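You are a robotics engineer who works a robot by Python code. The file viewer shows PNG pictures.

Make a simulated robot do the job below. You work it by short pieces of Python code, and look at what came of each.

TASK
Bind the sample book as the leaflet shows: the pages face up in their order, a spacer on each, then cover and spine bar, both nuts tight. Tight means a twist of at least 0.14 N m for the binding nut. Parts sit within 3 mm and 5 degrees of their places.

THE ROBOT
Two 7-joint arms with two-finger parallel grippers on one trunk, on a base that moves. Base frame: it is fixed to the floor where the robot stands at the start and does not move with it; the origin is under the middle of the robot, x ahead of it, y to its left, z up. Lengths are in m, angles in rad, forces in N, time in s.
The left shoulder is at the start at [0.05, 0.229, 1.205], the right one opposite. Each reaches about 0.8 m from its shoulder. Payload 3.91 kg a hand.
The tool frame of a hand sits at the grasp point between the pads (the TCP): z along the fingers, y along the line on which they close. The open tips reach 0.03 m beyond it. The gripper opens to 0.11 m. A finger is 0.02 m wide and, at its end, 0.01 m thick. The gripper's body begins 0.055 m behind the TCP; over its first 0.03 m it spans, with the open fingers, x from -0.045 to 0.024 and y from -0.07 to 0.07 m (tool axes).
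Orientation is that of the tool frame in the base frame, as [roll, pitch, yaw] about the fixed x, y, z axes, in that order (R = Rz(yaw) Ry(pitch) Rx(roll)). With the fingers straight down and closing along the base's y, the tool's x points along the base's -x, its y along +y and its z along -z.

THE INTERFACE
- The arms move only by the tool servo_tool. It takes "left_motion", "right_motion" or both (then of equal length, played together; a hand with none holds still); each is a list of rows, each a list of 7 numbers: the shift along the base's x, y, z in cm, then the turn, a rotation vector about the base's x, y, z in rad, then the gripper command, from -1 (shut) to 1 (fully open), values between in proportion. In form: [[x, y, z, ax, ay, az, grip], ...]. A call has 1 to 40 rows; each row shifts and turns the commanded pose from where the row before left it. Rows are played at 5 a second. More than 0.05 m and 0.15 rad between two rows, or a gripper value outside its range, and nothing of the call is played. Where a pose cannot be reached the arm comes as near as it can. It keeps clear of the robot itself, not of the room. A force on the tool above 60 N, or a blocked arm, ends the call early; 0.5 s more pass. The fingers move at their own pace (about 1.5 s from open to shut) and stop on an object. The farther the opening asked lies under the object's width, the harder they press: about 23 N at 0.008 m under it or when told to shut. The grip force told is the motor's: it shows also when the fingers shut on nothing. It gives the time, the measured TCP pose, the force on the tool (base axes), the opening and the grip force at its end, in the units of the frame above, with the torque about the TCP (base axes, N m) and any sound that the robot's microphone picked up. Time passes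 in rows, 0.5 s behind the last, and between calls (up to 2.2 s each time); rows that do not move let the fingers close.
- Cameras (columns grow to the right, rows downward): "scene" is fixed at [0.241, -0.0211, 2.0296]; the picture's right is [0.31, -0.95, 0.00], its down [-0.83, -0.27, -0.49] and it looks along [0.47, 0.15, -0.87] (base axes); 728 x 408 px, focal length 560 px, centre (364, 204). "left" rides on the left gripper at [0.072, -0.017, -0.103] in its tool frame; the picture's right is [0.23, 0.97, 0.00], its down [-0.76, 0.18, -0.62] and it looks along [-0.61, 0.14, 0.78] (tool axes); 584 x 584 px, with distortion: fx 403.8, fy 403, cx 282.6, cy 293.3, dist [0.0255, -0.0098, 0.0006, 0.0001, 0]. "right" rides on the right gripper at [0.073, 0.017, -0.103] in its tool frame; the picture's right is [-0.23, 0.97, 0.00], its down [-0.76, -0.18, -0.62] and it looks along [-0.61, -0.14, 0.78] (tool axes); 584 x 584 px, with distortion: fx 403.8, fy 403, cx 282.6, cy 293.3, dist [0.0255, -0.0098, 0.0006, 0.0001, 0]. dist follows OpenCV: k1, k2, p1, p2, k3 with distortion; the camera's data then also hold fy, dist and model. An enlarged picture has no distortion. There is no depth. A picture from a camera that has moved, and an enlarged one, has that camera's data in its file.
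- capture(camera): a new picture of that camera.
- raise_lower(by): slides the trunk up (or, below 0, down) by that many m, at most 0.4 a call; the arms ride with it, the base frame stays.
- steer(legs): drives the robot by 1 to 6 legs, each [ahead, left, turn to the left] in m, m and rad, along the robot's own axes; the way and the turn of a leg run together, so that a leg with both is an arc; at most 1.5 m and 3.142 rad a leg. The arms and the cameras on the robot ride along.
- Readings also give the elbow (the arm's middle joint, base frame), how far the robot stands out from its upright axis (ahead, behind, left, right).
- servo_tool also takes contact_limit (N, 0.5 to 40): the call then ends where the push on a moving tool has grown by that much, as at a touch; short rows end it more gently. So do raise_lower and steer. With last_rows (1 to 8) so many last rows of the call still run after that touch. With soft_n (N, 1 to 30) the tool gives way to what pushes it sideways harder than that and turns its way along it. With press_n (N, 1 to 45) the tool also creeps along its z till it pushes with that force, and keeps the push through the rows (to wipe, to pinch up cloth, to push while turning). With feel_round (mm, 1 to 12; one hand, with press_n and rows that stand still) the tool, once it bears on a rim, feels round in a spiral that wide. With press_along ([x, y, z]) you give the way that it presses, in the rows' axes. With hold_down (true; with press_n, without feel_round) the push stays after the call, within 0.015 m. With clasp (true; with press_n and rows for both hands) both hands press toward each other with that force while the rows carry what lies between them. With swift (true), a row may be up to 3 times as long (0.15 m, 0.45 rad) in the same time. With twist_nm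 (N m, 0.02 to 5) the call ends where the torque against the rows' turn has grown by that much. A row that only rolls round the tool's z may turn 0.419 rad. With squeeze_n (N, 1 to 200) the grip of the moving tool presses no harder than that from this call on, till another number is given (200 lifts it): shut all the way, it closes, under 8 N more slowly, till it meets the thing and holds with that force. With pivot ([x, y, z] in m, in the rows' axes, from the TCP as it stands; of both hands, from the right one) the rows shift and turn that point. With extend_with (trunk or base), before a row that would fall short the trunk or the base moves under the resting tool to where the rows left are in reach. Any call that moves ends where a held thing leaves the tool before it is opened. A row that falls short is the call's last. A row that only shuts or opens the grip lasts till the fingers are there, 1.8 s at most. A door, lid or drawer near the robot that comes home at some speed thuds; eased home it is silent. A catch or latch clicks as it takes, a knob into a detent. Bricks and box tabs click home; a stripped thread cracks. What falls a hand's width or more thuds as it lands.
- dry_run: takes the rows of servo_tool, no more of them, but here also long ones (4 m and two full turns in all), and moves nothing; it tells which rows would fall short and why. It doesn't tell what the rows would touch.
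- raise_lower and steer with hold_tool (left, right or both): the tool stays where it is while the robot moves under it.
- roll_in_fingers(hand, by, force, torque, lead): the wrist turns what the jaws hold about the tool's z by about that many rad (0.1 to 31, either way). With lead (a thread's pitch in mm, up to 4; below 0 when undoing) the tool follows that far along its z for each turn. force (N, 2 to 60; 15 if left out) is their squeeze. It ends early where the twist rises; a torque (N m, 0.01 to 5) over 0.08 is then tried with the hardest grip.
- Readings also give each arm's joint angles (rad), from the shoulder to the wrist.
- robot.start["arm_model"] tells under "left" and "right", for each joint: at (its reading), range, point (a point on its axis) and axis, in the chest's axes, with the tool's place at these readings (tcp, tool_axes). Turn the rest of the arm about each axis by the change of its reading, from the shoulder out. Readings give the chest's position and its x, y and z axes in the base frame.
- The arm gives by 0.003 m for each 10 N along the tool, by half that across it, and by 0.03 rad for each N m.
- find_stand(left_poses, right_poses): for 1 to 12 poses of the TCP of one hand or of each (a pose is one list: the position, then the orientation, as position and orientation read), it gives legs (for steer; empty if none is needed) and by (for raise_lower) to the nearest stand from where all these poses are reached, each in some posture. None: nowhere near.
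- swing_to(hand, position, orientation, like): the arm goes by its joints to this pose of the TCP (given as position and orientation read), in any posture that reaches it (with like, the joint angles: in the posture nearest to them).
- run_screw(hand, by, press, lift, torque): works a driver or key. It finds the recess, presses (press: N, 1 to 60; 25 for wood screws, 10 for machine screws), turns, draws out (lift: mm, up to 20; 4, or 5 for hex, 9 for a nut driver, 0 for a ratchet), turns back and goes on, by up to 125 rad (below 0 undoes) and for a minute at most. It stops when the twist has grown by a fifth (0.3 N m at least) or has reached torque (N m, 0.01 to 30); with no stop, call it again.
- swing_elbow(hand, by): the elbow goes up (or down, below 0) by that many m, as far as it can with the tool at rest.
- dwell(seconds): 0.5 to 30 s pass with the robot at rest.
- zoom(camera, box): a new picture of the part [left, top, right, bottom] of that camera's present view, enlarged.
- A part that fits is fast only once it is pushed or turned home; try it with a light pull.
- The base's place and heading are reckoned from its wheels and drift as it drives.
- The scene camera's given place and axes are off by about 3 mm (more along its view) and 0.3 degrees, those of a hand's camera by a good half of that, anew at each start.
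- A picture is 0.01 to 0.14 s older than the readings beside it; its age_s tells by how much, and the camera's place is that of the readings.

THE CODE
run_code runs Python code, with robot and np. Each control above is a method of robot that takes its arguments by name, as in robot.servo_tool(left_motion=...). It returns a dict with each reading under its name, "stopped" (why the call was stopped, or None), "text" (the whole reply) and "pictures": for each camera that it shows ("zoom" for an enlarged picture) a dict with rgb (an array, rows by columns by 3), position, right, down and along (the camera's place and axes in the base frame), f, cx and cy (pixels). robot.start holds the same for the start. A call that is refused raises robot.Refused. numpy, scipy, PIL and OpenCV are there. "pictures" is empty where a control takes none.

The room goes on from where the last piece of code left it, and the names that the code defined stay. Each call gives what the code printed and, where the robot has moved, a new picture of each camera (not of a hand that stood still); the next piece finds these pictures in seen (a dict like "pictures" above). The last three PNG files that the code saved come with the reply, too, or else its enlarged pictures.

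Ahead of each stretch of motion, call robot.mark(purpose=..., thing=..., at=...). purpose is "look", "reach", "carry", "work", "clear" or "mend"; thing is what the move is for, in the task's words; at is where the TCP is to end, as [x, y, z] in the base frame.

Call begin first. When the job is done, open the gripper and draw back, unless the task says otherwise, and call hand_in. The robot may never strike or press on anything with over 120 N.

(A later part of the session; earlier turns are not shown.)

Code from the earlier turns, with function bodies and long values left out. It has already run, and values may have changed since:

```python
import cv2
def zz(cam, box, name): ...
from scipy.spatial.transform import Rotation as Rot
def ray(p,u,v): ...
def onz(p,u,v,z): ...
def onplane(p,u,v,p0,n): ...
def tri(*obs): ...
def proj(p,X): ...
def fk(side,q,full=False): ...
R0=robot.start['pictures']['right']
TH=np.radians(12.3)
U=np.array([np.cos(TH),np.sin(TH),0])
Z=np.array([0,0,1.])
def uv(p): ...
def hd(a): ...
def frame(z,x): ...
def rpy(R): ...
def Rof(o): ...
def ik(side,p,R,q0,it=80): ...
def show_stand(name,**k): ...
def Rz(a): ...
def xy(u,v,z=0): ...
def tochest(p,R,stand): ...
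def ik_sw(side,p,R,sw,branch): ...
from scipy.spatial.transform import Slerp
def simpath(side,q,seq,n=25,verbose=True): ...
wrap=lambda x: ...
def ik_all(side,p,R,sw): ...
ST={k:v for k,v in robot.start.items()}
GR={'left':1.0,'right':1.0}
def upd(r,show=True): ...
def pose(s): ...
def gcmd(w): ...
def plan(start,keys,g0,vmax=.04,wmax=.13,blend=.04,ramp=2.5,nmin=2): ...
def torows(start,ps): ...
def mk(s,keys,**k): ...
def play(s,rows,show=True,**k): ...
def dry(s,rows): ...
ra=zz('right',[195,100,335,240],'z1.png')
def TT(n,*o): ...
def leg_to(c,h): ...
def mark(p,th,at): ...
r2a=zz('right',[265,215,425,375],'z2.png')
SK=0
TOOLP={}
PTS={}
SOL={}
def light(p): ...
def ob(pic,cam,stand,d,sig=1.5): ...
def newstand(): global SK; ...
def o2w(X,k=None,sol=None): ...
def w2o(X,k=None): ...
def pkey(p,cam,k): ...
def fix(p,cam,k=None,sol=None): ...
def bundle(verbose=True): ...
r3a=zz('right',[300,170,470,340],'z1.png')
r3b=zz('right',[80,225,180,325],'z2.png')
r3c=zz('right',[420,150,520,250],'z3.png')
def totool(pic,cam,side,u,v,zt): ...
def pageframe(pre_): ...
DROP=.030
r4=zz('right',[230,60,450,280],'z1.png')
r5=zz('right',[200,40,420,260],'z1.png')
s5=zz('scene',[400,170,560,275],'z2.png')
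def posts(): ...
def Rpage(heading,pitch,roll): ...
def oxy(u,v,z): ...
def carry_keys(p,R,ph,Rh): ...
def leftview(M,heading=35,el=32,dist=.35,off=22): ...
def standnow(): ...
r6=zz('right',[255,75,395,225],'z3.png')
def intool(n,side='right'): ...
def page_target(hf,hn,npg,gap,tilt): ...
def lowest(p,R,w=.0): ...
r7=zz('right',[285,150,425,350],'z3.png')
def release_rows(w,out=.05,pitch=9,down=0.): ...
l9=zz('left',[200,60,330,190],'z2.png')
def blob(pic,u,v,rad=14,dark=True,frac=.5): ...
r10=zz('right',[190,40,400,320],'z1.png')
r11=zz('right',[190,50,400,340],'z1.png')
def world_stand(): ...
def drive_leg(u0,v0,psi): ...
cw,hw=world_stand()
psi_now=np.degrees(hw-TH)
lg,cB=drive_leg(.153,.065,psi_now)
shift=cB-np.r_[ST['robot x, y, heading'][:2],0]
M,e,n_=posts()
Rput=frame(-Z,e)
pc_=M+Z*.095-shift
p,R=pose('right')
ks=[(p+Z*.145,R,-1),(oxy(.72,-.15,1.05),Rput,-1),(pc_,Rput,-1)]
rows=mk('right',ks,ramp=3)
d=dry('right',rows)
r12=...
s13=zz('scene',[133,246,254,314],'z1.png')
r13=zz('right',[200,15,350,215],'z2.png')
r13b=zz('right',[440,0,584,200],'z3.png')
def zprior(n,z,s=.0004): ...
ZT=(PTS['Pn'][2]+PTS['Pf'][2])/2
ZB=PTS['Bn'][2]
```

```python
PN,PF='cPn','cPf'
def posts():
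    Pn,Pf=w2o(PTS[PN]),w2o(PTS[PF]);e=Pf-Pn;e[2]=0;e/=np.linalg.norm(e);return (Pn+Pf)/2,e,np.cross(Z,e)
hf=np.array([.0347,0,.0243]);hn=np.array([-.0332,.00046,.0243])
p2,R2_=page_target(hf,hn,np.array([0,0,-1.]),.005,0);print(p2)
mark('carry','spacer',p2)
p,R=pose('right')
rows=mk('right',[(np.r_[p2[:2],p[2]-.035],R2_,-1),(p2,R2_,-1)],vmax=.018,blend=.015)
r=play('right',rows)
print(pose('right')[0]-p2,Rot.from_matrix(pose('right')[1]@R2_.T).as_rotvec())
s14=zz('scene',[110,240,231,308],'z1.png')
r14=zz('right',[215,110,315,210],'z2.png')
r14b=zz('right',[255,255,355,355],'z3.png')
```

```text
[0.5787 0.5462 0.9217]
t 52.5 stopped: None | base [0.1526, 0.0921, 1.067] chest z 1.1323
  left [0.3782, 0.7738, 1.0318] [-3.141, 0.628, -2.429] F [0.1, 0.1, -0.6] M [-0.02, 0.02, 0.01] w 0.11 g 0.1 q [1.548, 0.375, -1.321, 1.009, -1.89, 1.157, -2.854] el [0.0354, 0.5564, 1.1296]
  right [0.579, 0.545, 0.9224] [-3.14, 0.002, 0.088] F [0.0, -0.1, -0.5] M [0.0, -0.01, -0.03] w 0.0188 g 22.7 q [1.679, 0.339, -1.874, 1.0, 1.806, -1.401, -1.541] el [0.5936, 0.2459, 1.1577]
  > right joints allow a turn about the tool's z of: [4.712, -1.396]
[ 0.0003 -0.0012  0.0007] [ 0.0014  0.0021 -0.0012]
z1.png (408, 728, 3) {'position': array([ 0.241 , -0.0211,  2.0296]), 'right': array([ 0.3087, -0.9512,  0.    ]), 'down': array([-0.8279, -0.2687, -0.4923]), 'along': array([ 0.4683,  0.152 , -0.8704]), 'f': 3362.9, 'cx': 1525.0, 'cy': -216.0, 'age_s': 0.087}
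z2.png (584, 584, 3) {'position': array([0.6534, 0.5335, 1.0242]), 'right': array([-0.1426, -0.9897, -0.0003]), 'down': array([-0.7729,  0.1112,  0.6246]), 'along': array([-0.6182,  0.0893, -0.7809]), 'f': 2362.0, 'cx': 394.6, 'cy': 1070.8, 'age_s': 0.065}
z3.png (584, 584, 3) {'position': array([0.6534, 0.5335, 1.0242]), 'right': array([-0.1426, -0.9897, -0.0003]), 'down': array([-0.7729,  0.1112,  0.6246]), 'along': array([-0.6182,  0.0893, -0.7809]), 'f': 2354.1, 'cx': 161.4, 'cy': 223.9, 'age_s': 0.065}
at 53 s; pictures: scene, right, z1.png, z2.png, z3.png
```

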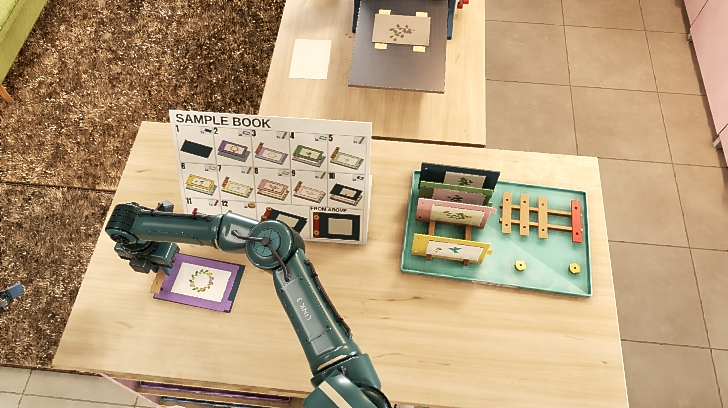

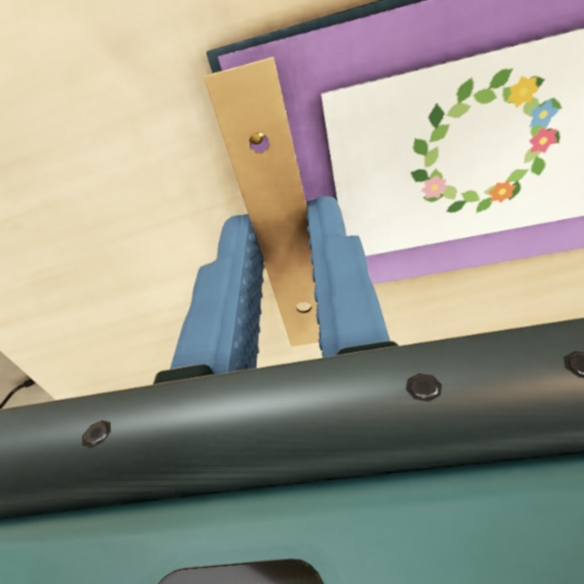

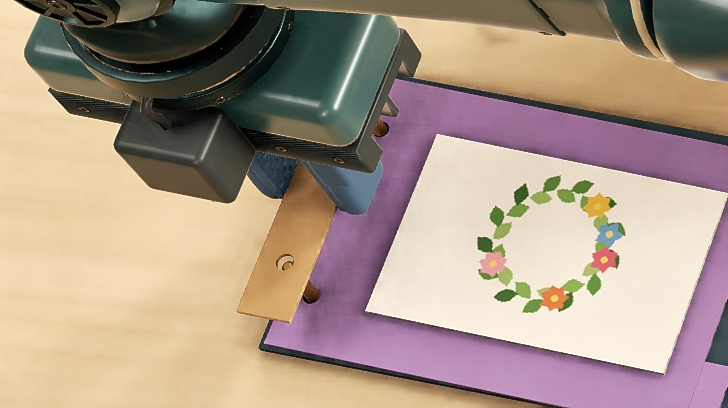

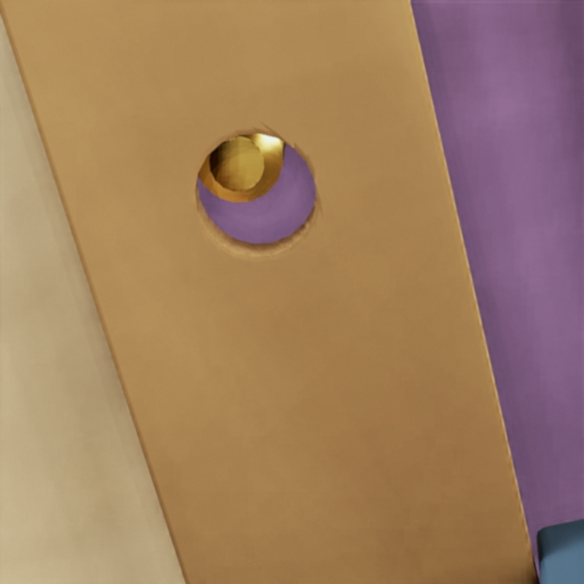

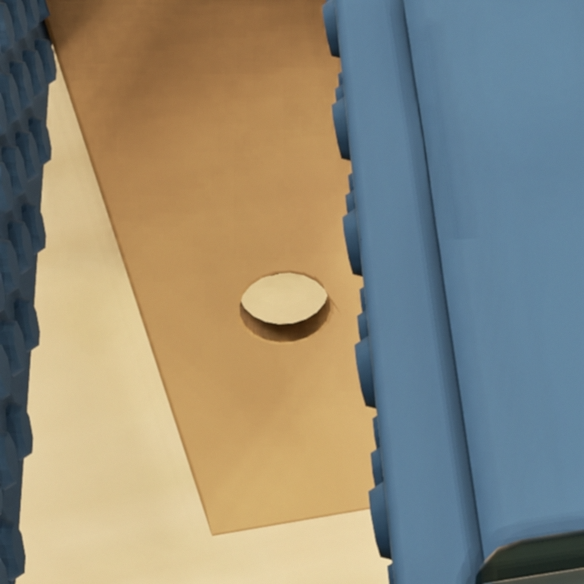

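```python
p,R=pose('right')
zt=p[2]-w2o(PTS[PF])[2]
tipf=totool(r14,'right','right',236,164,zt);hf=totool(r14,'right','right',257,194,.0243);hn=totool(r14b,'right','right',285,306,.0243)
print('far tip',tipf*1000,'hole',hf*1000,'near hole',hn*1000,'model tips',intool(PF)*1000,intool(PN)*1000)
S=fix(s14,'scene');zh=(p+R@hn)[2]
dn=onz(S,289,266,PTS[PN][2])-onz(S,285,263,zh);print('near tip-hole (scene)',dn*1000,'far (hand)',R@(tipf-hf)*1000,'model',R@(intool(PN)-hn)*1000)
```

```text
far tip [35.4129 -0.6569 29.9817] hole [35.3497  0.7553 24.3   ] near hole [-31.3422   1.068   24.3   ] model tips [34.6747 -1.1809 29.9143] [-33.4131  -0.6354  30.0015]
near tip-hole (scene) [ 0.8581  0.9225 -5.6947] far (hand) [-0.0732  1.4203 -5.6795] model [-2.2247  1.5229 -5.6947]
at 53 s; pictures: none, as the robot has not moved
```

```python
prs=[((0.4231,-0.5079,1.1499),(-3.14,0,-3.14),R0),((0.321,-0.5621,1.1343),(0.355,-1.567,-2.847),ra),((0.8628,-0.2304,1.1339),(0.054,-1.565,-1.48),r2a),
((0.8618,-0.2302,1.0596),(0.238,-1.568,-1.665),r3a),((0.8592,-0.1708,0.9437),(0.504,-1.564,-1.928),r4),((0.8531,-0.1265,0.946),(-2.571,-1.566,1.142),r5),
((0.6194,0.3896,0.9432),(-1.763,-0.003,0.098),r6),((0.6133,0.3862,0.9326),(-1.742,-0.078,-0.364),r7),((0.9645,-0.2743,0.9533),(3.139,-0.003,0.145),r10),
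((0.9665,-0.2735,0.9026),(3.138,-0.003,0.145),r11),((0.5807,0.5434,0.9879),(-3.139,0.001,0.097),r12),(ST['right_position'],ST['right_orientation'],r14)]
oo=[];RR=[]
for P_,O_,pic in prs:
    R_=Rof(O_);oo.append(R_.T@(pic['position']-np.array(P_)));RR.append(R_.T@np.c_[pic['right'],pic['down'],pic['along']])
oo=np.array(oo);Rm=Rot.from_matrix(np.array(RR));MO=oo.mean(0);MR=Rm.mean().as_matrix()
print(MO*1000,oo.std(0)*1000,(Rm*Rm.mean().inv()).as_rotvec().std(0)*1000)
def toolcam(pic):
    c=SOL[('c','right')];q=dict(pic);R_=MR@cv2.Rodrigues(c[3:])[0];q.update(position=MO+MR@c[:3],right=R_[:,0],down=R_[:,1],along=R_[:,2]);return q
def tt_(pic,u,v,zt): return onz(toolcam(pic),u,v,zt)
for pic,px in [(r3b,(300,78)),(r3b,(431,323)),(r3c,(131,126)),(r3c,(127,432))]: print(tt_(pic,*px,.03)*1000)
for zt in (.024,.025,.026):
    hf=tt_(r14,257,194,zt);hn=tt_(r14b,285,306,zt);print(zt,hf*1000,hn*1000,np.linalg.norm(hf-hn),tt_(r13,244.5,372,zt)*1000,tt_(r12,317.5,523.5,zt)*1000)
r14c=zz('right',[190,30,390,230],'z1.png');r14d=zz('right',[384,40,584,240],'z2.png')
```

```text
[  72.5759   16.8687 -103.1748] [0.531  0.9001 0.6124] [1.375  0.9603 1.0182]
[  9.9694 -56.1821  30.    ]
[ -9.9575 -56.193   30.    ]
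[10.0034 55.5545 30.    ]
[-10.0612  55.5153  30.    ]
0.024 [34.6617 -0.2659 24.    ] [-32.548    0.1892  24.    ] 0.06721125554272105 [34.7721 -0.2772 24.    ] [-32.436    0.2587  24.    ]
0.025 [34.358  -0.3952 25.    ] [-33.3918   0.0636  25.    ] 0.06775141838146409 [34.4693 -0.4066 25.    ] [-33.2789   0.1337  25.    ]
0.026 [34.0543 -0.5244 26.    ] [-34.2357  -0.062   26.    ] 0.06829158122020713 [34.1665 -0.5359 26.    ] [-34.1219   0.0086  26.    ]
z1.png (584, 584, 3) {'position': array([0.6534, 0.5335, 1.0242]), 'right': array([-0.1426, -0.9897, -0.0003]), 'down': array([-0.7729,  0.1112,  0.6246]), 'along': array([-0.6182,  0.0893, -0.7809]), 'f': 1181.0, 'cx': 270.3, 'cy': 767.3, 'age_s': 0.065}
z2.png (584, 584, 3) {'position': array([0.6534, 0.5335, 1.0242]), 'right': array([-0.1426, -0.9897, -0.0003]), 'down': array([-0.7729,  0.1112,  0.6246]), 'along': array([-0.6182,  0.0893, -0.7809]), 'f': 1186.4, 'cx': -293.5, 'cy': 739.6, 'age_s': 0.065}
at 53 s; pictures: z1.png, z2.png
```

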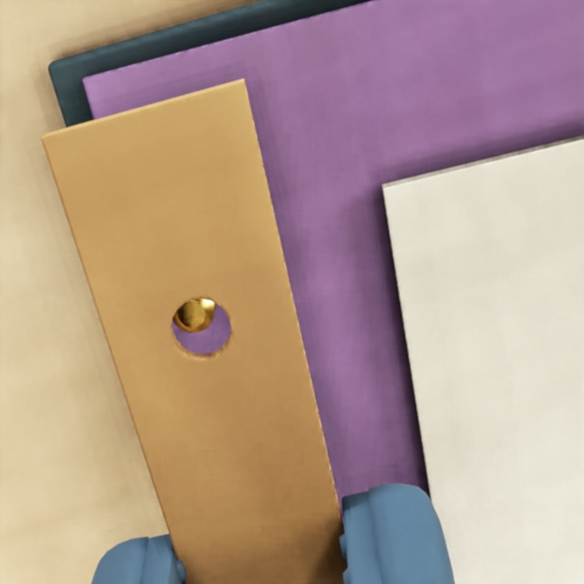

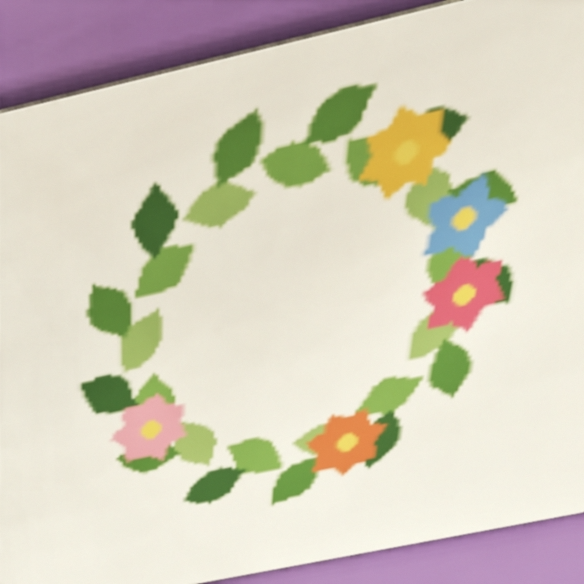

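```python
import inspect
src=inspect.getsource(bundle) if False else None
_old=bundle.__code__
bundle.__code__=_old.replace(co_consts=tuple(.0005 if (isinstance(c,float) and c==.0003) else c for c in _old.co_consts))
MO=np.array([.0726,.0171,-.1032])
def truepose(pic):
    q=fix(pic,'right');tc=toolcam(pic);Rw=np.c_[q['right'],q['down'],q['along']]@np.c_[tc['right'],tc['down'],tc['along']].T
    return w2o(q['position']-Rw@tc['position']),Rz(-SOL[('s',SK)][2])@Rw
ob(r14,'right',SK,{'cPf':(236,164)},2)
ob(r14c,'right',SK,{'cFL':(48,65),'cpgTL':(83,78),'cpTL':(383,186)})
ob(r14d,'right',SK,{'cy':(406,152),'cb':(463,218),'cr':(464,294),'co':(348,442),'cp':(151,429)})
ob(s14,'scene',0,{'d_hn':(285,263)},.8);ob(r14b,'right',SK,{'d_hn':(285,306)})
sd=bundle()
pt,Rt=truepose(r14);print(pt-pose('right')[0])
hf=tt_(r14,257,194,.025);hn=tt_(r14b,285,306,.025)
print('tip-hole',(w2o(PTS[PF])-pt-Rt@hf)*1000,(w2o(PTS[PN])-pt-Rt@hn)*1000,(PTS[PN]-PTS['d_hn'])*1000)
```

```text
rms 0.3272702753114438
('c', 'scene') [-0.6   1.24 -0.96  2.77 -2.65  5.84] +- [1.72 2.17 1.28 1.82 1.4  1.6 ]
('c', 'left') [-2.17 -1.25 -0.12 -0.29  1.47  1.84] +- [1.05 0.89 0.75 2.1  1.73 1.87]
('c', 'right') [-0.86 -1.28  2.21  2.88 -0.54 -0.12] +- [0.37 0.41 0.5  0.91 0.94 1.12]
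('s', 2) [-8.12 -3.03 18.77] +- [1.65 2.07 2.83]
[-0.     -0.0004 -0.0005]
tip-hole [ 0.2383  1.2824 -4.8763] [ 0.2142  0.8435 -5.1211] [ 0.462   0.8271 -4.8209]
at 53 s; pictures: none, as the robot has not moved
```

```python
p,R=pose('right')
mark('carry','spacer',p+[.00025,.00105,-.0255])
rows=[[.025,.105,-.05,0,0,.005,-1]]+[[0,0,dz,0,0,0,-1] for dz in (-.15,-.25,-.3,-.45,-.45,-.45,-.3,-.15)]
r=play('right',rows,contact_limit=3)
print(pose('right')[0]-p)
r15=zz('right',[170,40,420,350],'z1.png')
s15=zz('scene',[110,240,231,308],'z2.png')
```

```text
t 54.6 stopped: None | base [0.1526, 0.0921, 1.067] chest z 1.1297
  left [0.3782, 0.7738, 1.0317] [-3.141, 0.628, -2.429] F [0.7, 0.5, 0.0] M [-0.01, -0.04, 0.05] w 0.11 g 0.1 q [1.552, 0.374, -1.319, 1.009, -1.888, 1.161, -2.855] el [0.0353, 0.5569, 1.1288]
  right [0.5786, 0.5457, 0.8965] [-3.139, 0.001, 0.096] F [-0.2, -0.4, 0.4] M [0.0, 0.02, -0.01] w 0.0188 g 22.8 q [1.651, 0.325, -1.913, 0.979, 1.817, -1.353, -1.56] el [0.5908, 0.2535, 1.1478]
  > right joints allow a turn about the tool's z of: [4.712, -1.396]
[-0.0004  0.0007 -0.0259]
z1.png (584, 584, 3) {'position': array([0.6523, 0.5364, 1.0001]), 'right': array([-0.1343, -0.9909, -0.0021]), 'down': array([-0.774 ,  0.1035,  0.6246]), 'along': array([-0.6188,  0.0856, -0.7809]), 'f': 763.7, 'cx': 268.6, 'cy': 476.5, 'age_s': 0.066}
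z2.png (408, 728, 3) {'position': array([ 0.241 , -0.0211,  2.0296]), 'right': array([ 0.3087, -0.9512,  0.    ]), 'down': array([-0.8279, -0.2687, -0.4923]), 'along': array([ 0.4683,  0.152 , -0.8704]), 'f': 3362.9, 'cx': 1525.0, 'cy': -216.0, 'age_s': 0.088}
at 55 s; pictures: scene, right, z1.png, z2.png
```

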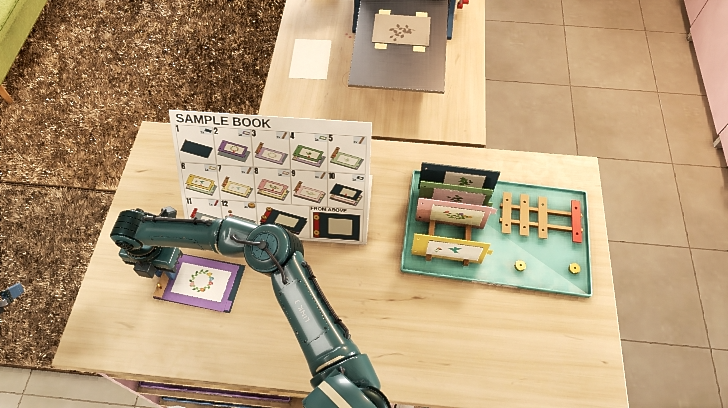

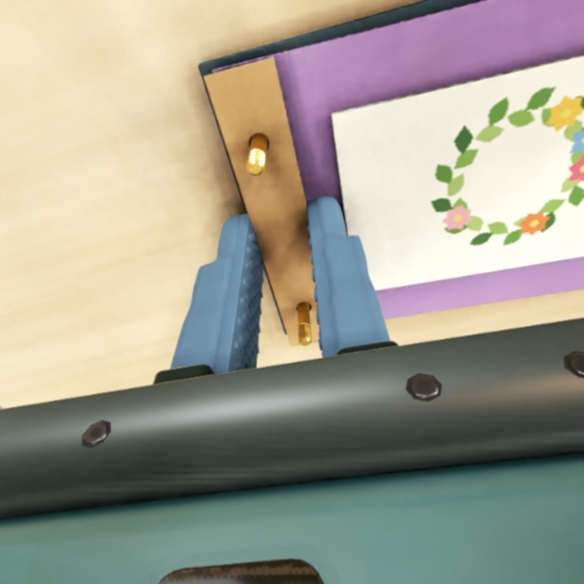

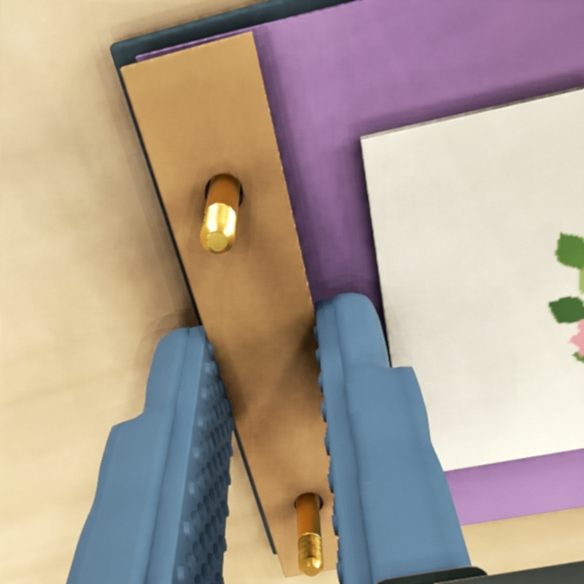

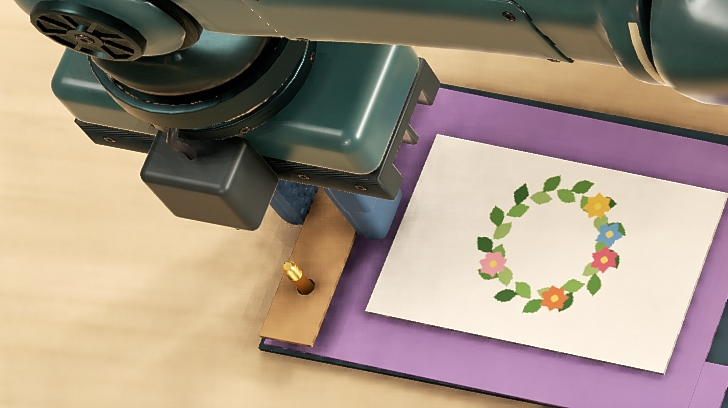

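```python
for n in ('s1f','s2f','s3f'):
    u0=proj(fix(s5,'scene'),PTS[n])[0];u1=proj(fix(s5,'scene'),PTS[n]+[-.0022,-.0003,0])[0];print(n,u0,u1,blob(s5,*u0,rad=9))
p,R=pose('right')
mark('clear','spacer',p+Z*.10)
g1=gcmd(.026)
rows=[[0,0,0,0,0,0,g1]]+torows((p,R),plan((p,R),[(p+Z*.10,R,g1)],g1,vmax=.03))
r=play('right',rows)
s16=zz('scene',[133,246,254,314],'z1.png')
r16=zz('right',[170,10,420,260],'z2.png')
```

```text
s1f [469.6876 112.6123] [469.5079 115.7147] (np.float64(469.3), np.float64(115.14285714285714))
s2f [537.0725 120.363 ] [536.9473 123.4775] (np.float64(536.75), np.float64(122.91176470588235))
s3f [607.6424 130.7434] [607.5745 133.8768] (np.float64(607.4492753623189), np.float64(133.1304347826087))
t 56.6 stopped: None | base [0.1526, 0.0921, 1.067] chest z 1.13
  left [0.3782, 0.7739, 1.0317] [-3.14, 0.631, -2.428] F [0.1, 0.4, 0.4] M [0.03, -0.03, 0.03] w 0.11 g 0.2 q [1.552, 0.374, -1.319, 1.009, -1.888, 1.159, -2.855] el [0.0346, 0.5556, 1.1265]
  right [0.5778, 0.5442, 0.9969] [-3.139, 0.001, 0.096] F [-0.2, 0.1, -0.8] M [-0.01, -0.04, -0.02] w 0.0259 g 0.0 q [1.806, 0.328, -1.855, 0.972, 1.873, -1.527, -1.569] el [0.5887, 0.2464, 1.1933]
  > right joints allow a turn about the tool's z of: [4.712, -1.396]
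z1.png (408, 728, 3) {'position': array([ 0.241 , -0.0211,  2.0296]), 'right': array([ 0.3087, -0.9512,  0.    ]), 'down': array([-0.8279, -0.2687, -0.4923]), 'along': array([ 0.4683,  0.152 , -0.8704]), 'f': 3362.9, 'cx': 1387.0, 'cy': -252.0, 'age_s': 0.088}
z2.png (584, 584, 3) {'position': array([0.6521, 0.5352, 1.1002]), 'right': array([-0.1315, -0.9914, -0.0015]), 'down': array([-0.7734,  0.1017,  0.6257]), 'along': array([-0.6202,  0.0835, -0.78  ]), 'f': 945.4, 'cx': 263.1, 'cy': 660.3, 'age_s': 0.067}
at 57 s; pictures: scene, right, z1.png, z2.png
```

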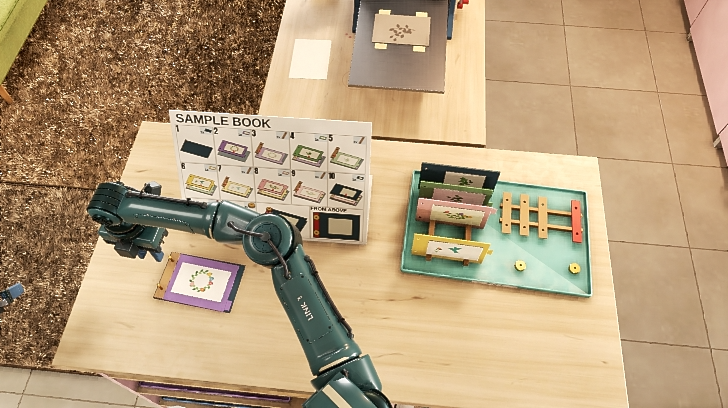

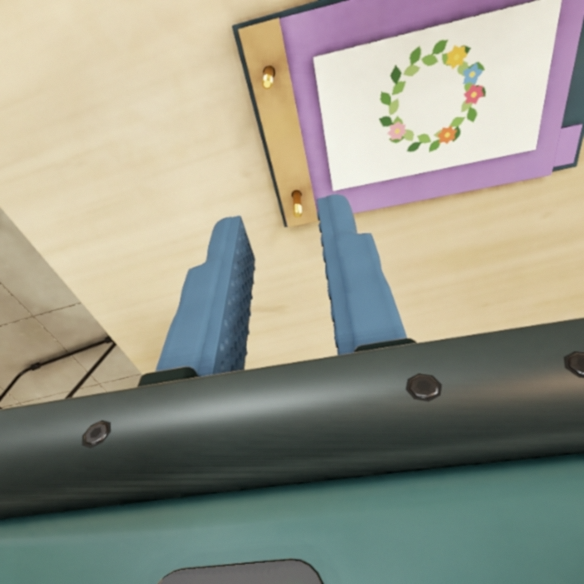

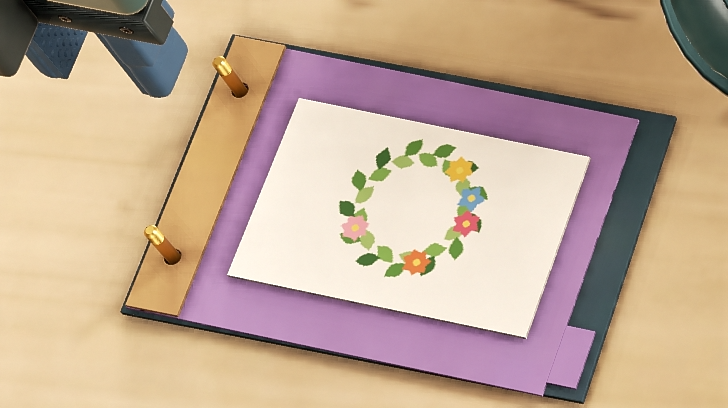

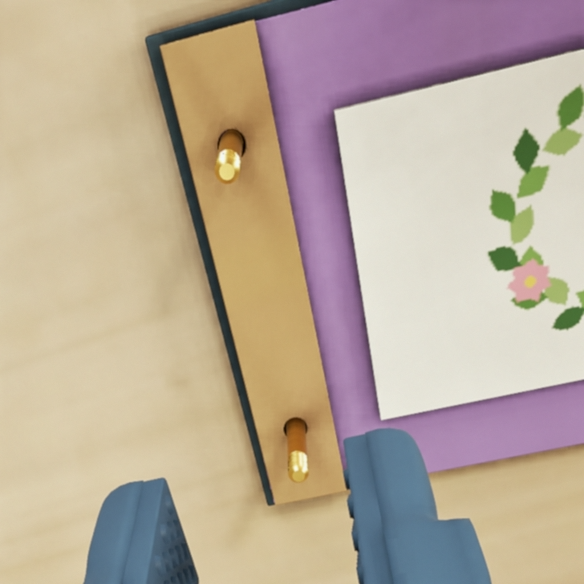

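```python
ob(r16,'right',SK,{'cPf':(227,171),'cPn':(299,474),'cFL':(146,39),'cpTL':(335,110),'cp':(529,281)})
print('r4 puTR',tt_(r4,100,181,.051)*1000,'puTL',tt_(r4,122,0,.21)*1000,'piTR',tt_(r4,425,106,.051)*1000)
print('r5 puTR',tt_(r5,164,381,.006)*1000,tt_(r5,176,381,.006)*1000,'puTL',tt_(r5,193,83,.165)*1000,'piTR',tt_(r5,564,289,.006)*1000,'piTL',tt_(r5,375,37,.165)*1000)
for n in ('yTL','yTR','piTL','piTR','gTL','gTR','cTL','cTR'):
    print(n,proj(fix(s5,'scene'),PTS[n])[0],proj(fix(s5,'scene'),PTS[n]+[-.0022,-.0003,0])[0])
zb2=zz('scene',[400,155,521,223],'z1.png')
za2=zz('scene',[400,205,521,273],'z2.png')
print(proj(fix(zb2,'scene'),[PTS[n]+[-.0022,-.0003,0] for n in ('gTL','gTR','piTL','piTR','cTL','cTR')]))
```

```text
r4 puTR [30.6753  0.9023 51.    ] puTL [ 28.4463   1.3428 210.    ] piTR [30.1798 44.5962 51.    ]
r5 puTR [29.082   0.1462  6.    ] [28.7973  1.3657  6.    ] puTL [ 29.6265   0.2716 165.    ] piTR [29.3309 41.1176  6.    ] piTL [ 29.2732  40.5072 165.    ]
yTL [109.6665 242.9791] [109.1343 246.5925]
yTR [406.0984 282.3879] [405.8348 286.0785]
piTL [126.3214 104.879 ] [125.8227 108.2426]
piTR [412.5235 142.1003] [412.275  145.5334]
gTL [134.1259  39.3806] [133.6424  42.6305]
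gTR [415.6973  75.0111] [415.4559  78.3269]
cTL [138.1046 -32.465 ] [137.6321 -29.3278]
cTR [444.4522   5.0925] [444.2393   8.2962]
z1.png (408, 728, 3) {'position': array([ 0.241 , -0.0211,  2.0296]), 'right': array([ 0.3087, -0.9512,  0.    ]), 'down': array([-0.8279, -0.2687, -0.4923]), 'along': array([ 0.4683,  0.152 , -0.8704]), 'f': 3362.9, 'cx': -215.0, 'cy': 294.0, 'age_s': 0.088}
z2.png (408, 728, 3) {'position': array([ 0.241 , -0.0211,  2.0296]), 'right': array([ 0.3087, -0.9512,  0.    ]), 'down': array([-0.8279, -0.2687, -0.4923]), 'along': array([ 0.4683,  0.152 , -0.8704]), 'f': 3362.9, 'cx': -215.0, 'cy': -6.0, 'age_s': 0.088}
[[125.2312 155.8499]
 [560.38   210.9689]
 [113.1568 257.1617]
 [555.4683 314.7426]
 [131.3917  44.7389]
 [604.8245 102.8343]]
at 57 s; pictures: z1.png, z2.png
```

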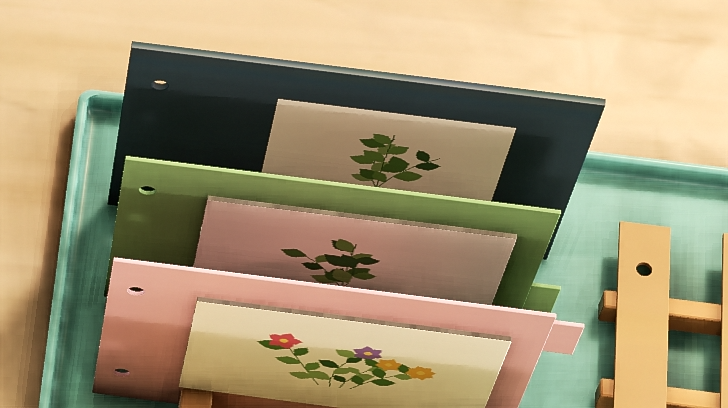

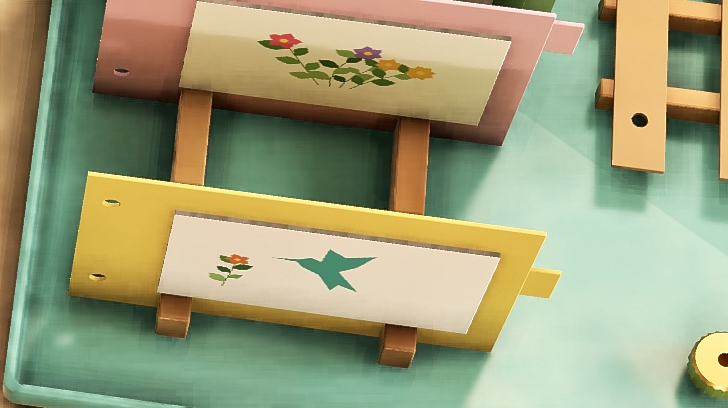

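```python
ob(zb2,'scene',0,{'ugTL':(125,157),'ugTR':(560,211),'upiTL':(113,258),'upiTR':(556,315),'ucTL':(131,45),'ucTR':(605,103),'ugh1':(147,190)},1.0)
for n in ('gTL','gTR','piTL','piTR','cTL','cTR','gh1'):
    PTS['u'+n]=PTS[n]+[-.0022,-.0003,0];TOOLP['u'+n]=(0,PTS['u'+n].copy(),np.array([.002,.002,.001]))
sd=bundle(False)
cw,hw=world_stand();print(uv(cw),np.degrees(hw-TH))
lg,cA=drive_leg(.153,-.272,49.5);print(lg)
mark('reach','green page',w2o(PTS['ugTR'])-Z*.03)
r=upd(robot.steer(legs=[lg]));newstand()
l17=zz('left',[170,60,350,240],'z1.png')
```

```text
rms 0.322726777068712
('s', 2) [-7.77 -2.74 18.55] +- [1.36 1.85 2.58]
[0.1605 0.0565 0.    ] 49.89744189199294
[-0.2553674786905099, -0.20670113820665217, -0.00693666960063255]
t 59.3 stopped: None | base [0.2051, -0.2357, 1.055] chest z 1.1301
  left [0.4382, 0.4421, 1.0313] [-3.141, 0.63, -2.437] F [0.3, -0.4, -0.6] M [-0.02, -0.01, -0.04] w 0.11 g 0.0 q [1.552, 0.375, -1.319, 1.009, -1.888, 1.159, -2.855] el [0.0928, 0.2272, 1.1298]
  right [0.6369, 0.2134, 0.9974] [-3.141, 0.002, 0.086] F [0.8, 0.4, 0.3] M [0.01, 0.0, 0.01] w 0.0259 g 0.1 q [1.805, 0.326, -1.855, 0.97, 1.873, -1.527, -1.569] el [0.6432, -0.0873, 1.193]
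z1.png (584, 584, 3) {'position': array([0.3576, 0.3525, 1.0722]), 'right': array([-0.7702,  0.6235, -0.1347]), 'down': array([0.0738, 0.2968, 0.9521]), 'along': array([ 0.6336,  0.7233, -0.2746]), 'f': 1312.7, 'cx': 365.1, 'cy': 756.1, 'age_s': 0.066}
at 59 s; pictures: scene, right, left, z1.png
```

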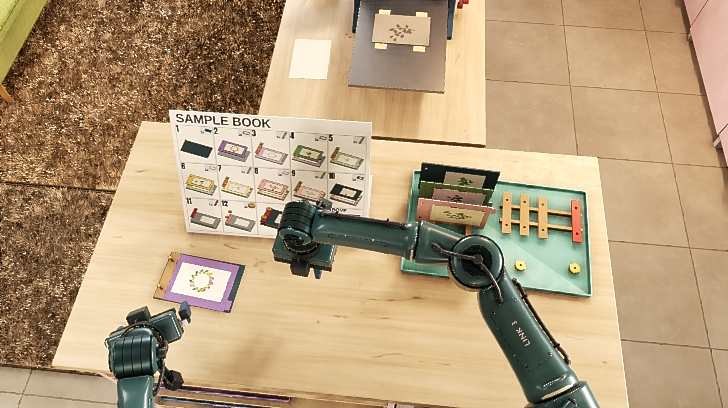

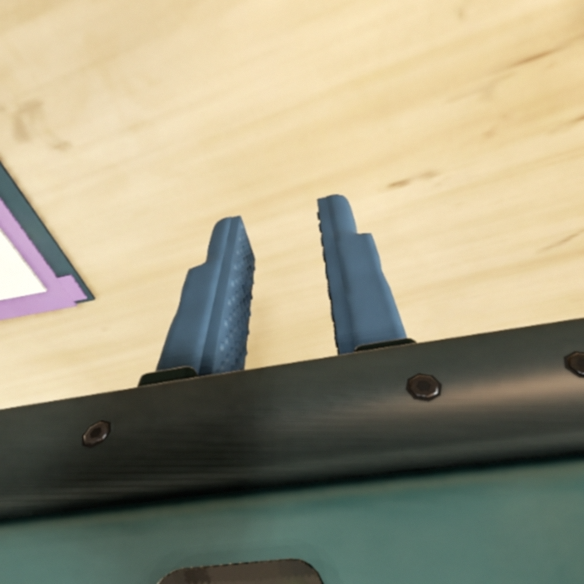

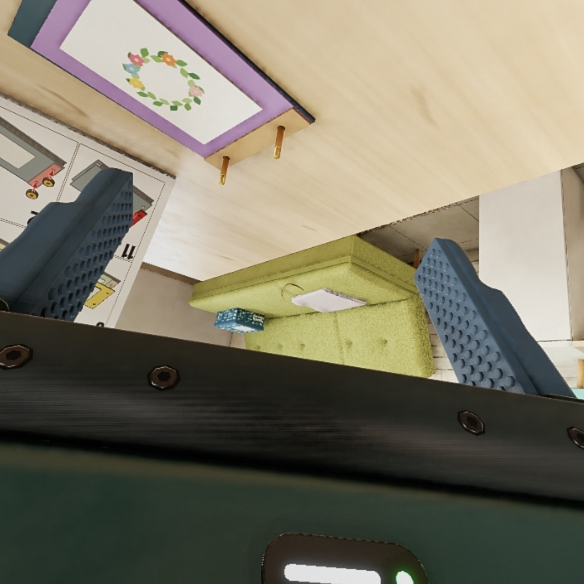

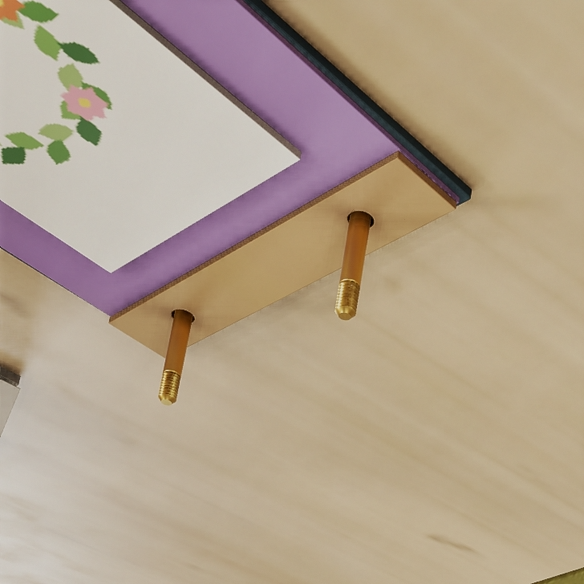

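```python
ob(l17,'left',SK,{'cPn':(345.5,315.5),'cPf':(166.5,401.5),'cpTL':(111,273),'cp':(85.5,103),'cpBL':(301,160)})
ob(s13,'scene',0,{'cpBL':(227.5,274)},.8);ob(r16,'right',SK-1,{'cpBL':(381,419)})
ob(seen['left'],'left',SK,{'cpTR':(60,48),'cy':(136,80.5),'co':(168.5,60.5)},.7)
sd=bundle(False)
A,tt,aa=pageframe('ug');Rg=frame(tt,Z)
DEPTH=.042
pg=A+tt*(DEPTH-.03)-Z*DROP+aa*.0022
pa=pg-tt*(DEPTH+.025)
def to_page_keys(pa,Rg,hdg=70,pit=0,z=1.09,u=.76,v=-.27,g_=.024):
    return [(oxy(.67,-.15,1.06),Rpage(45,55,0) if False else Rot.from_matrix(Slerp([0,1],Rot.from_matrix([pose('right')[1],Rpage(hdg,pit,0)]))(.5).as_matrix()).as_matrix(),gcmd(g_)),
            (oxy(u,v,z),Rpage(hdg,pit,0),gcmd(g_)),(pa+Z*.10-Rg[:,2]*.02,Rg,gcmd(g_)),(pa,Rg,gcmd(g_))]
M,e,n_=posts();hdg=np.degrees(np.arctan2(n_[1],n_[0]));Rh=Rpage(hdg,11.5,90);HOLE=np.array([-.025,.001,.149+.03-DEPTH]);ph=M+Z*.02-Rh@HOLE
def carry_keys(p,R,ph,Rh):
    return [(p+Z*.128,R,-1),(p+Z*.145-U*.06,Rpage(97,0,60),-1),(oxy(.69,-.12,1.08),Rpage(94,14,90),-1),(oxy(.665,.10,1.02),Rpage(95,15,90),-1),(ph+Z*.025,Rh,-1),(ph,Rh,-1)]
st=pose('right')
for hd_,pit in [(70,0),(60,0),(80,10),(70,-10),(90,20)]:
    ks=to_page_keys(pa,Rg,hd_,pit)
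    rows=mk('right',ks);print(hd_,pit);dry('right',rows)
    full=ks+[(pg,Rg,0)]+carry_keys(pg,Rg,ph,Rh)
    dry('right',torows(st,full))
ks=to_page_keys(pa,Rg,70,0)
simpath('right',ST['right_joint angles'],[(str(i),tochest(k[0],k[1],standnow())) for i,k in enumerate(ks+[(pg,Rg,0)]+carry_keys(pg,Rg,ph,Rh))]);
```

```text
rms 0.3444807686118223
('s', 3) [ 2.7   1.16 25.64] +- [3.61 2.09 4.72]
70 0
24 rows: every row is in reach
11 rows: every row is in reach
60 0
24 rows: every row is in reach
11 rows: every row is in reach
80 10
24 rows: every row is in reach
11 rows: every row is in reach
70 -10
25 rows: right hand would fall short: row 11 (row 11: joint 4 at its end (1 is at the shoulder); short by 0.008 m and 0.052 rad; another posture of the arm reaches the last pose; with extend_with the robot looks for a place from which the rows are in reach)
11 rows: right hand would fall short: row 2 (row 2: joint 4 at its end (1 is at the shoulder); short by 0.124 m and 0.82 rad; another posture of the arm reaches the last pose; with extend_with the robot looks for a place from which the rows are in reach)
90 20
24 rows: right hand would fall short: row 14, 15, 16, 17, 18, 19, 20, 21 (row 14: joint 7 at its end (1 is at the shoulder); short by 0.019 m and 0.105 rad; another posture of the arm reaches the last pose; with extend_with the robot looks for a place from which the rows are in reach)
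11 rows: right hand would fall short: row 2, 3, 4, 5, 6, 7, 8 (row 2: joint 7 at its end (1 is at the shoulder); short by 0.059 m and 0.349 rad; another posture of the arm reaches the last pose; with extend_with the robot looks for a place from which the rows are in reach)
0          [ 2.24  1.39 -2.02  2.4   1.04 -1.32 -1.57] err 0.0000 elbow dz min 0.038 margin 0.11 dq 0.10
1          [ 1.53  2.1  -1.7   2.21  1.16  0.15 -2.81] err 0.0001 elbow dz min -0.079 margin 0.03 dq 0.16
2          [ 0.86  1.67 -1.31  1.04  0.38  1.34 -1.93] err 0.0000 elbow dz min 0.011 margin 0.28 dq 0.14
3          [ 0.76  1.47 -1.43  0.88  0.52  1.39 -2.13] err 0.0000 elbow dz min -0.035 margin 0.61 dq 0.01
4          [ 0.84  1.41 -1.39  0.97  0.44  1.22 -2.12] err 0.0000 elbow dz min -0.044 margin 0.62 dq 0.01
5          [ 1.04  1.59 -1.25  1.17  0.2   1.08 -1.79] err 0.0001 elbow dz min -0.041 margin 0.80 dq 0.02
6          [ 0.94  1.81 -1.24  1.53  0.36  0.94 -0.86] err 0.0000 elbow dz min 0.000 margin 0.76 dq 0.04
7          [ 0.33  1.82 -0.49  2.18  0.18  0.09 -0.1 ] err 0.0000 elbow dz min 0.039 margin 0.34 dq 0.09
8          [-1.12  2.41  0.75  1.76 -0.66 -0.34  1.01] err 0.0050 elbow dz min 0.043 margin 0.03 dq 0.16
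9          [-1.12  2.54  0.75  1.22 -0.9  -0.46  1.47] err 0.3196 elbow dz min 0.093 margin 0.03 dq 0.06
10         [-1.12  2.54  0.72  1.23 -0.89 -0.53  1.47] err 0.3413 elbow dz min 0.100 margin 0.03 dq 0.00
at 59 s; pictures: scene
```

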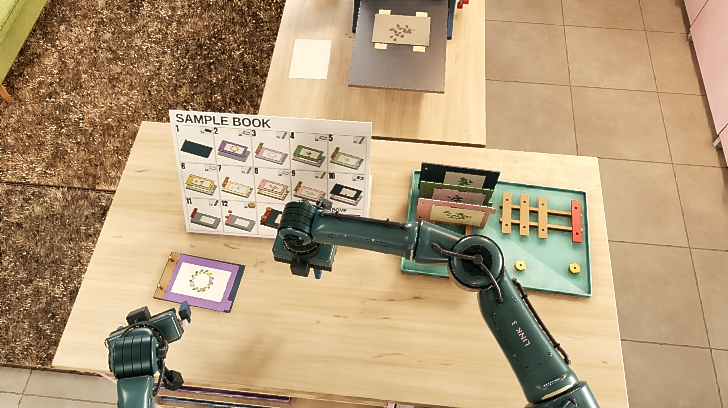

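```python
def to_page_keys(pa,Rg,hdg=66,pit=0,g_=.024,u1=.73,u2=.81):
    Rm=Slerp([0,1],Rot.from_matrix([pose('right')[1],Rpage(hdg,pit,0)]))(.5).as_matrix()
    return [(oxy(u1,-.14,1.07),Rm,gcmd(g_)),(oxy(u2,-.26,1.09),Rpage(hdg,pit,0),gcmd(g_)),(pa+Z*.11-Rg[:,2]*.025,Rg,gcmd(g_)),(pa,Rg,gcmd(g_))]
ks=to_page_keys(pa,Rg);rows=mk('right',ks,ramp=3);d=dry('right',rows)
full=ks+[(pg,Rg,0)]+carry_keys(pg,Rg,ph,Rh);d2=dry('right',torows(st,full))
simpath('right',ST['right_joint angles'],[(str(i),tochest(k[0],k[1],standnow())) for i,k in enumerate(ks)]);
if 'every row' in d['text'] and 'every row' in d2['text']:
    mark('reach','green page',pg)
    r=play('right',rows)
    r18=zz('right',[215,45,425,255],'z1.png')
    r18b=zz('right',[235,180,425,370],'z2.png')
    print(proj(fix(r18,'right'),[PTS[n] for n in ('ugTL','ugTR','ucTL','ucTR')]))
```

```text
25 rows: every row is in reach
11 rows: every row is in reach
0          [ 2.22  1.36 -2.02  2.19  1.07 -1.25 -1.7 ] err 0.0000 elbow dz min 0.044 margin 0.32 dq 0.09
1          [ 1.86  1.99 -1.9   2.07  0.91 -0.   -2.62] err 0.0000 elbow dz min -0.063 margin 0.23 dq 0.09
2          [ 1.02  1.68 -1.42  1.04  0.34  1.34 -1.89] err 0.0001 elbow dz min -0.016 margin 0.41 dq 0.17
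3          [ 0.88  1.47 -1.58  0.88  0.55  1.4  -2.14] err 0.0000 elbow dz min -0.033 margin 0.61 dq 0.01
t 65.1 stopped: None | base [0.2051, -0.2361, 1.055] chest z 1.1262
  left [0.4383, 0.4419, 1.0311] [-3.139, 0.63, -2.437] F [0.4, 0.3, 0.7] M [0.01, 0.0, -0.02] w 0.11 g 0.1 q [1.557, 0.374, -1.318, 1.005, -1.885, 1.164, -2.857] el [0.096, 0.2265, 1.1264]
  right [0.9382, -0.1667, 0.9444] [2.454, -1.569, 2.396] F [-0.4, -1.0, -0.4] M [0.02, -0.02, 0.0] w 0.0242 g 0.0 q [0.81, 1.48, -1.489, 0.885, 0.524, 1.401, -2.133] el [0.7123, -0.4232, 1.0962]
  > right joints allow a turn about the tool's z of: [5.061, -0.873]
z1.png (584, 584, 3) {'position': array([ 0.9695, -0.2672,  1.0165]), 'right': array([ 0.965 ,  0.1332, -0.2259]), 'down': array([-0.0892, -0.6436, -0.7601]), 'along': array([-0.2466,  0.7538, -0.6092]), 'f': 1125.5, 'cx': 188.2, 'cy': 689.6, 'age_s': 0.07}
z2.png (584, 584, 3) {'position': array([ 0.9695, -0.2672,  1.0165]), 'right': array([ 0.965 ,  0.1332, -0.2259]), 'down': array([-0.0892, -0.6436, -0.7601]), 'along': array([-0.2466,  0.7538, -0.6092]), 'f': 1240.7, 'cx': 146.9, 'cy': 348.1, 'age_s': 0.07}
[[162.1487  28.2601]
 [134.7665 220.9222]
 [350.8224 -42.5241]
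 [518.7443 134.5169]]
at 65 s; pictures: scene, right, z1.png, z2.png
```

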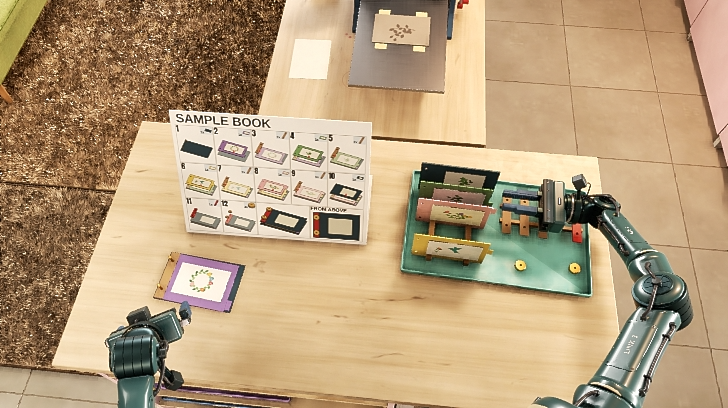

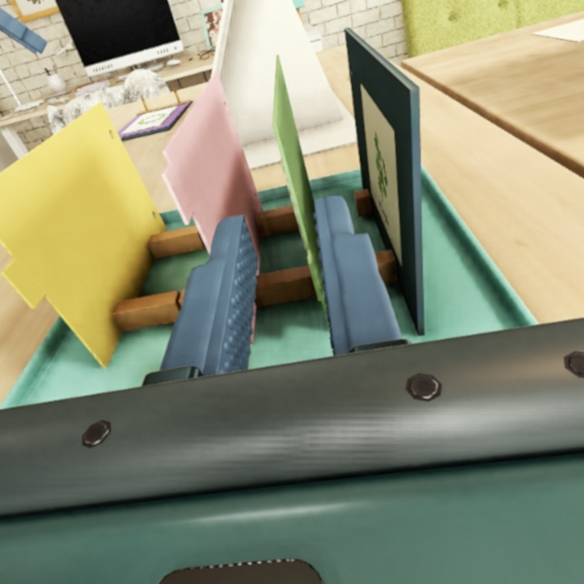

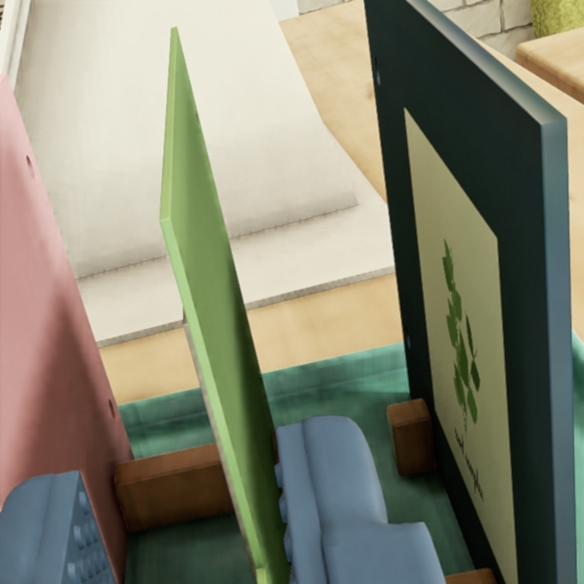

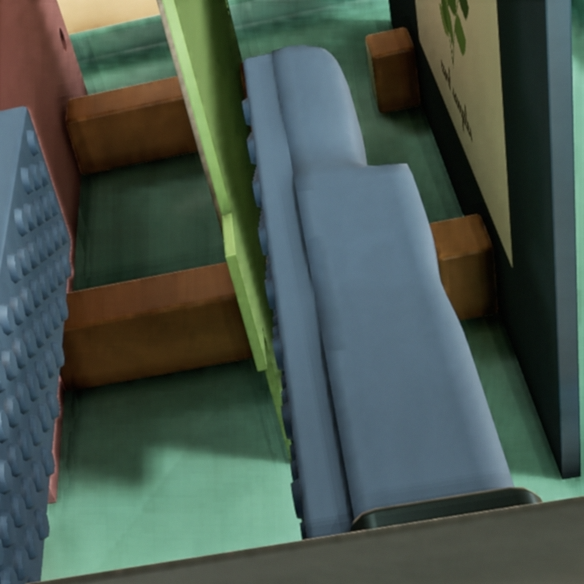

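```python
ob(r18,'right',SK,{'ugTL':(171,28),'ugTR':(161,221),'ucTR':(543,123)})
Rr=seen['right']
ob(Rr,'right',SK,{'ucTL':(345,30),'upiTL':(216,71)},.7)
sd=bundle(False)
pt,Rt=truepose(r18)
def inT(X,pt,Rt): return Rt.T@(w2o(X)-pt)
cTR=inT(PTS['ugTR'],pt,Rt);cTL=inT(PTS['ugTL'],pt,Rt);print(cTR*1000,cTL*1000,'up in tool',Rt.T@Z)
zf=cTR[2]
print('TR',tt_(r18,161,221,zf)*1000,'tab top',tt_(r18b,224,216,zf-.012)*1000,'tab bot',tt_(r18b,255,370,zf-.012)*1000)
zc_=inT(PTS['ucTR'],pt,Rt)[2]
print('cover TR',tt_(r18,543,123,zc_)*1000,tt_(r18,566,118,zc_)*1000,'BR',tt_(r18b,561,473,zc_)*1000,tt_(r18b,580,477,zc_)*1000)
print('pink BR back',tt_(r18b,57,500,zf)*1000,'yellow', tt_(Rr,107,367,zf)*1000)
print(pt-pose('right')[0],Rot.from_matrix(Rt@pose('right')[1].T).as_rotvec())
```

```text
rms 0.3495548007251792
('s', 3) [-0.79  2.9  21.19] +- [1.06 1.42 1.97]
[29.9427  2.5499 57.1806] [ 30.4463   2.2169 216.9797] up in tool [ 1.      0.0011 -0.0022]
TR [29.9098  2.5364 57.1806] tab top [-19.7497   5.6725  45.1806] tab bot [-47.9121   5.044   45.1806]
cover TR [34.2136 49.7903 43.1653] [34.1461 52.4161 43.1653] BR [-78.5642  49.3862  43.1653] [-80.1736  52.3479  43.1653]
pink BR back [-79.5426 -35.8158  57.1806] yellow [ -79.2894 -123.6809   57.1806]
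[ 0.0002 -0.0007 -0.0006] [-0.0008 -0.      0.0007]
at 65 s; pictures: none, as the robot has not moved
```

```python
def mkT(start,keys,**k): return torows(start,plan(start,keys,GR['right'],**k))
A,tt,aa=pageframe('ug');Rg=frame(tt,Z);pg=A+tt*(DEPTH-.03)-Z*DROP+aa*.003
print(Rt.T@(pg-pt)*1000,Rot.from_matrix(Rt.T@Rg).as_rotvec())
mark('reach','green page',pg)
rows=mkT((pt,Rt),[(pg-tt*.045,Rg,gcmd(.024)),(pg,Rg,gcmd(.018))],vmax=.018,blend=.01)+[[0,0,0,0,0,0,-1]]+[[0,0,0,0,0,0,-1]]*2
r=play('right',rows)
r19=zz('right',[200,40,460,300],'z1.png')
s19=zz('scene',[480,183,601,251],'z2.png')
for n in ('ts1n','ts2n','ts5n'):
    u0=proj(fix(s19,'scene'),PTS[n])[0];print(n,u0,blob(s19,*u0))
```

```text
[-0.0341  5.4928 69.2525] [0.0021 0.0022 0.0011]
t 67.7 stopped: None | base [0.2051, -0.2361, 1.055] chest z 1.1261
  left [0.4383, 0.4419, 1.031] [-3.139, 0.63, -2.437] F [-0.4, -0.5, 0.1] M [0.01, 0.01, 0.01] w 0.11 g 0.0 q [1.557, 0.374, -1.318, 1.005, -1.885, 1.164, -2.857] el [0.096, 0.2265, 1.1264]
  right [0.9359, -0.0976, 0.944] [0.196, -1.564, -1.628] F [-0.3, -1.6, -0.6] M [-0.02, 0.03, 0.03] w 0.0025 g 22.9 q [0.883, 1.389, -1.429, 0.922, 0.436, 1.248, -2.1] el [0.7204, -0.3971, 1.0816]
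  > right joints allow a turn about the tool's z of: [5.061, -0.873]
z1.png (584, 584, 3) {'position': array([ 0.9664, -0.1978,  1.0162]), 'right': array([ 0.9641,  0.1385, -0.2264]), 'down': array([-0.0879, -0.6383, -0.7647]), 'along': array([-0.2504,  0.7573, -0.6032]), 'f': 910.1, 'cx': 185.9, 'cy': 568.3, 'age_s': 0.071}
z2.png (408, 728, 3) {'position': array([ 0.241 , -0.0211,  2.0296]), 'right': array([ 0.3087, -0.9512,  0.    ]), 'down': array([-0.8279, -0.2687, -0.4923]), 'along': array([ 0.4683,  0.152 , -0.8704]), 'f': 3362.9, 'cx': -695.0, 'cy': 126.0, 'age_s': 0.093}
ts1n [159.4531 251.7202] (np.float64(162.96363636363637), np.float64(248.96363636363637))
ts2n [266.4847 264.3971] (np.float64(266.5), np.float64(266.0149253731343))
ts5n [583.4338 303.9461] (np.float64(583.7716894977169), np.float64(303.2283105022831))
at 68 s; pictures: scene, right, z1.png, z2.png
```

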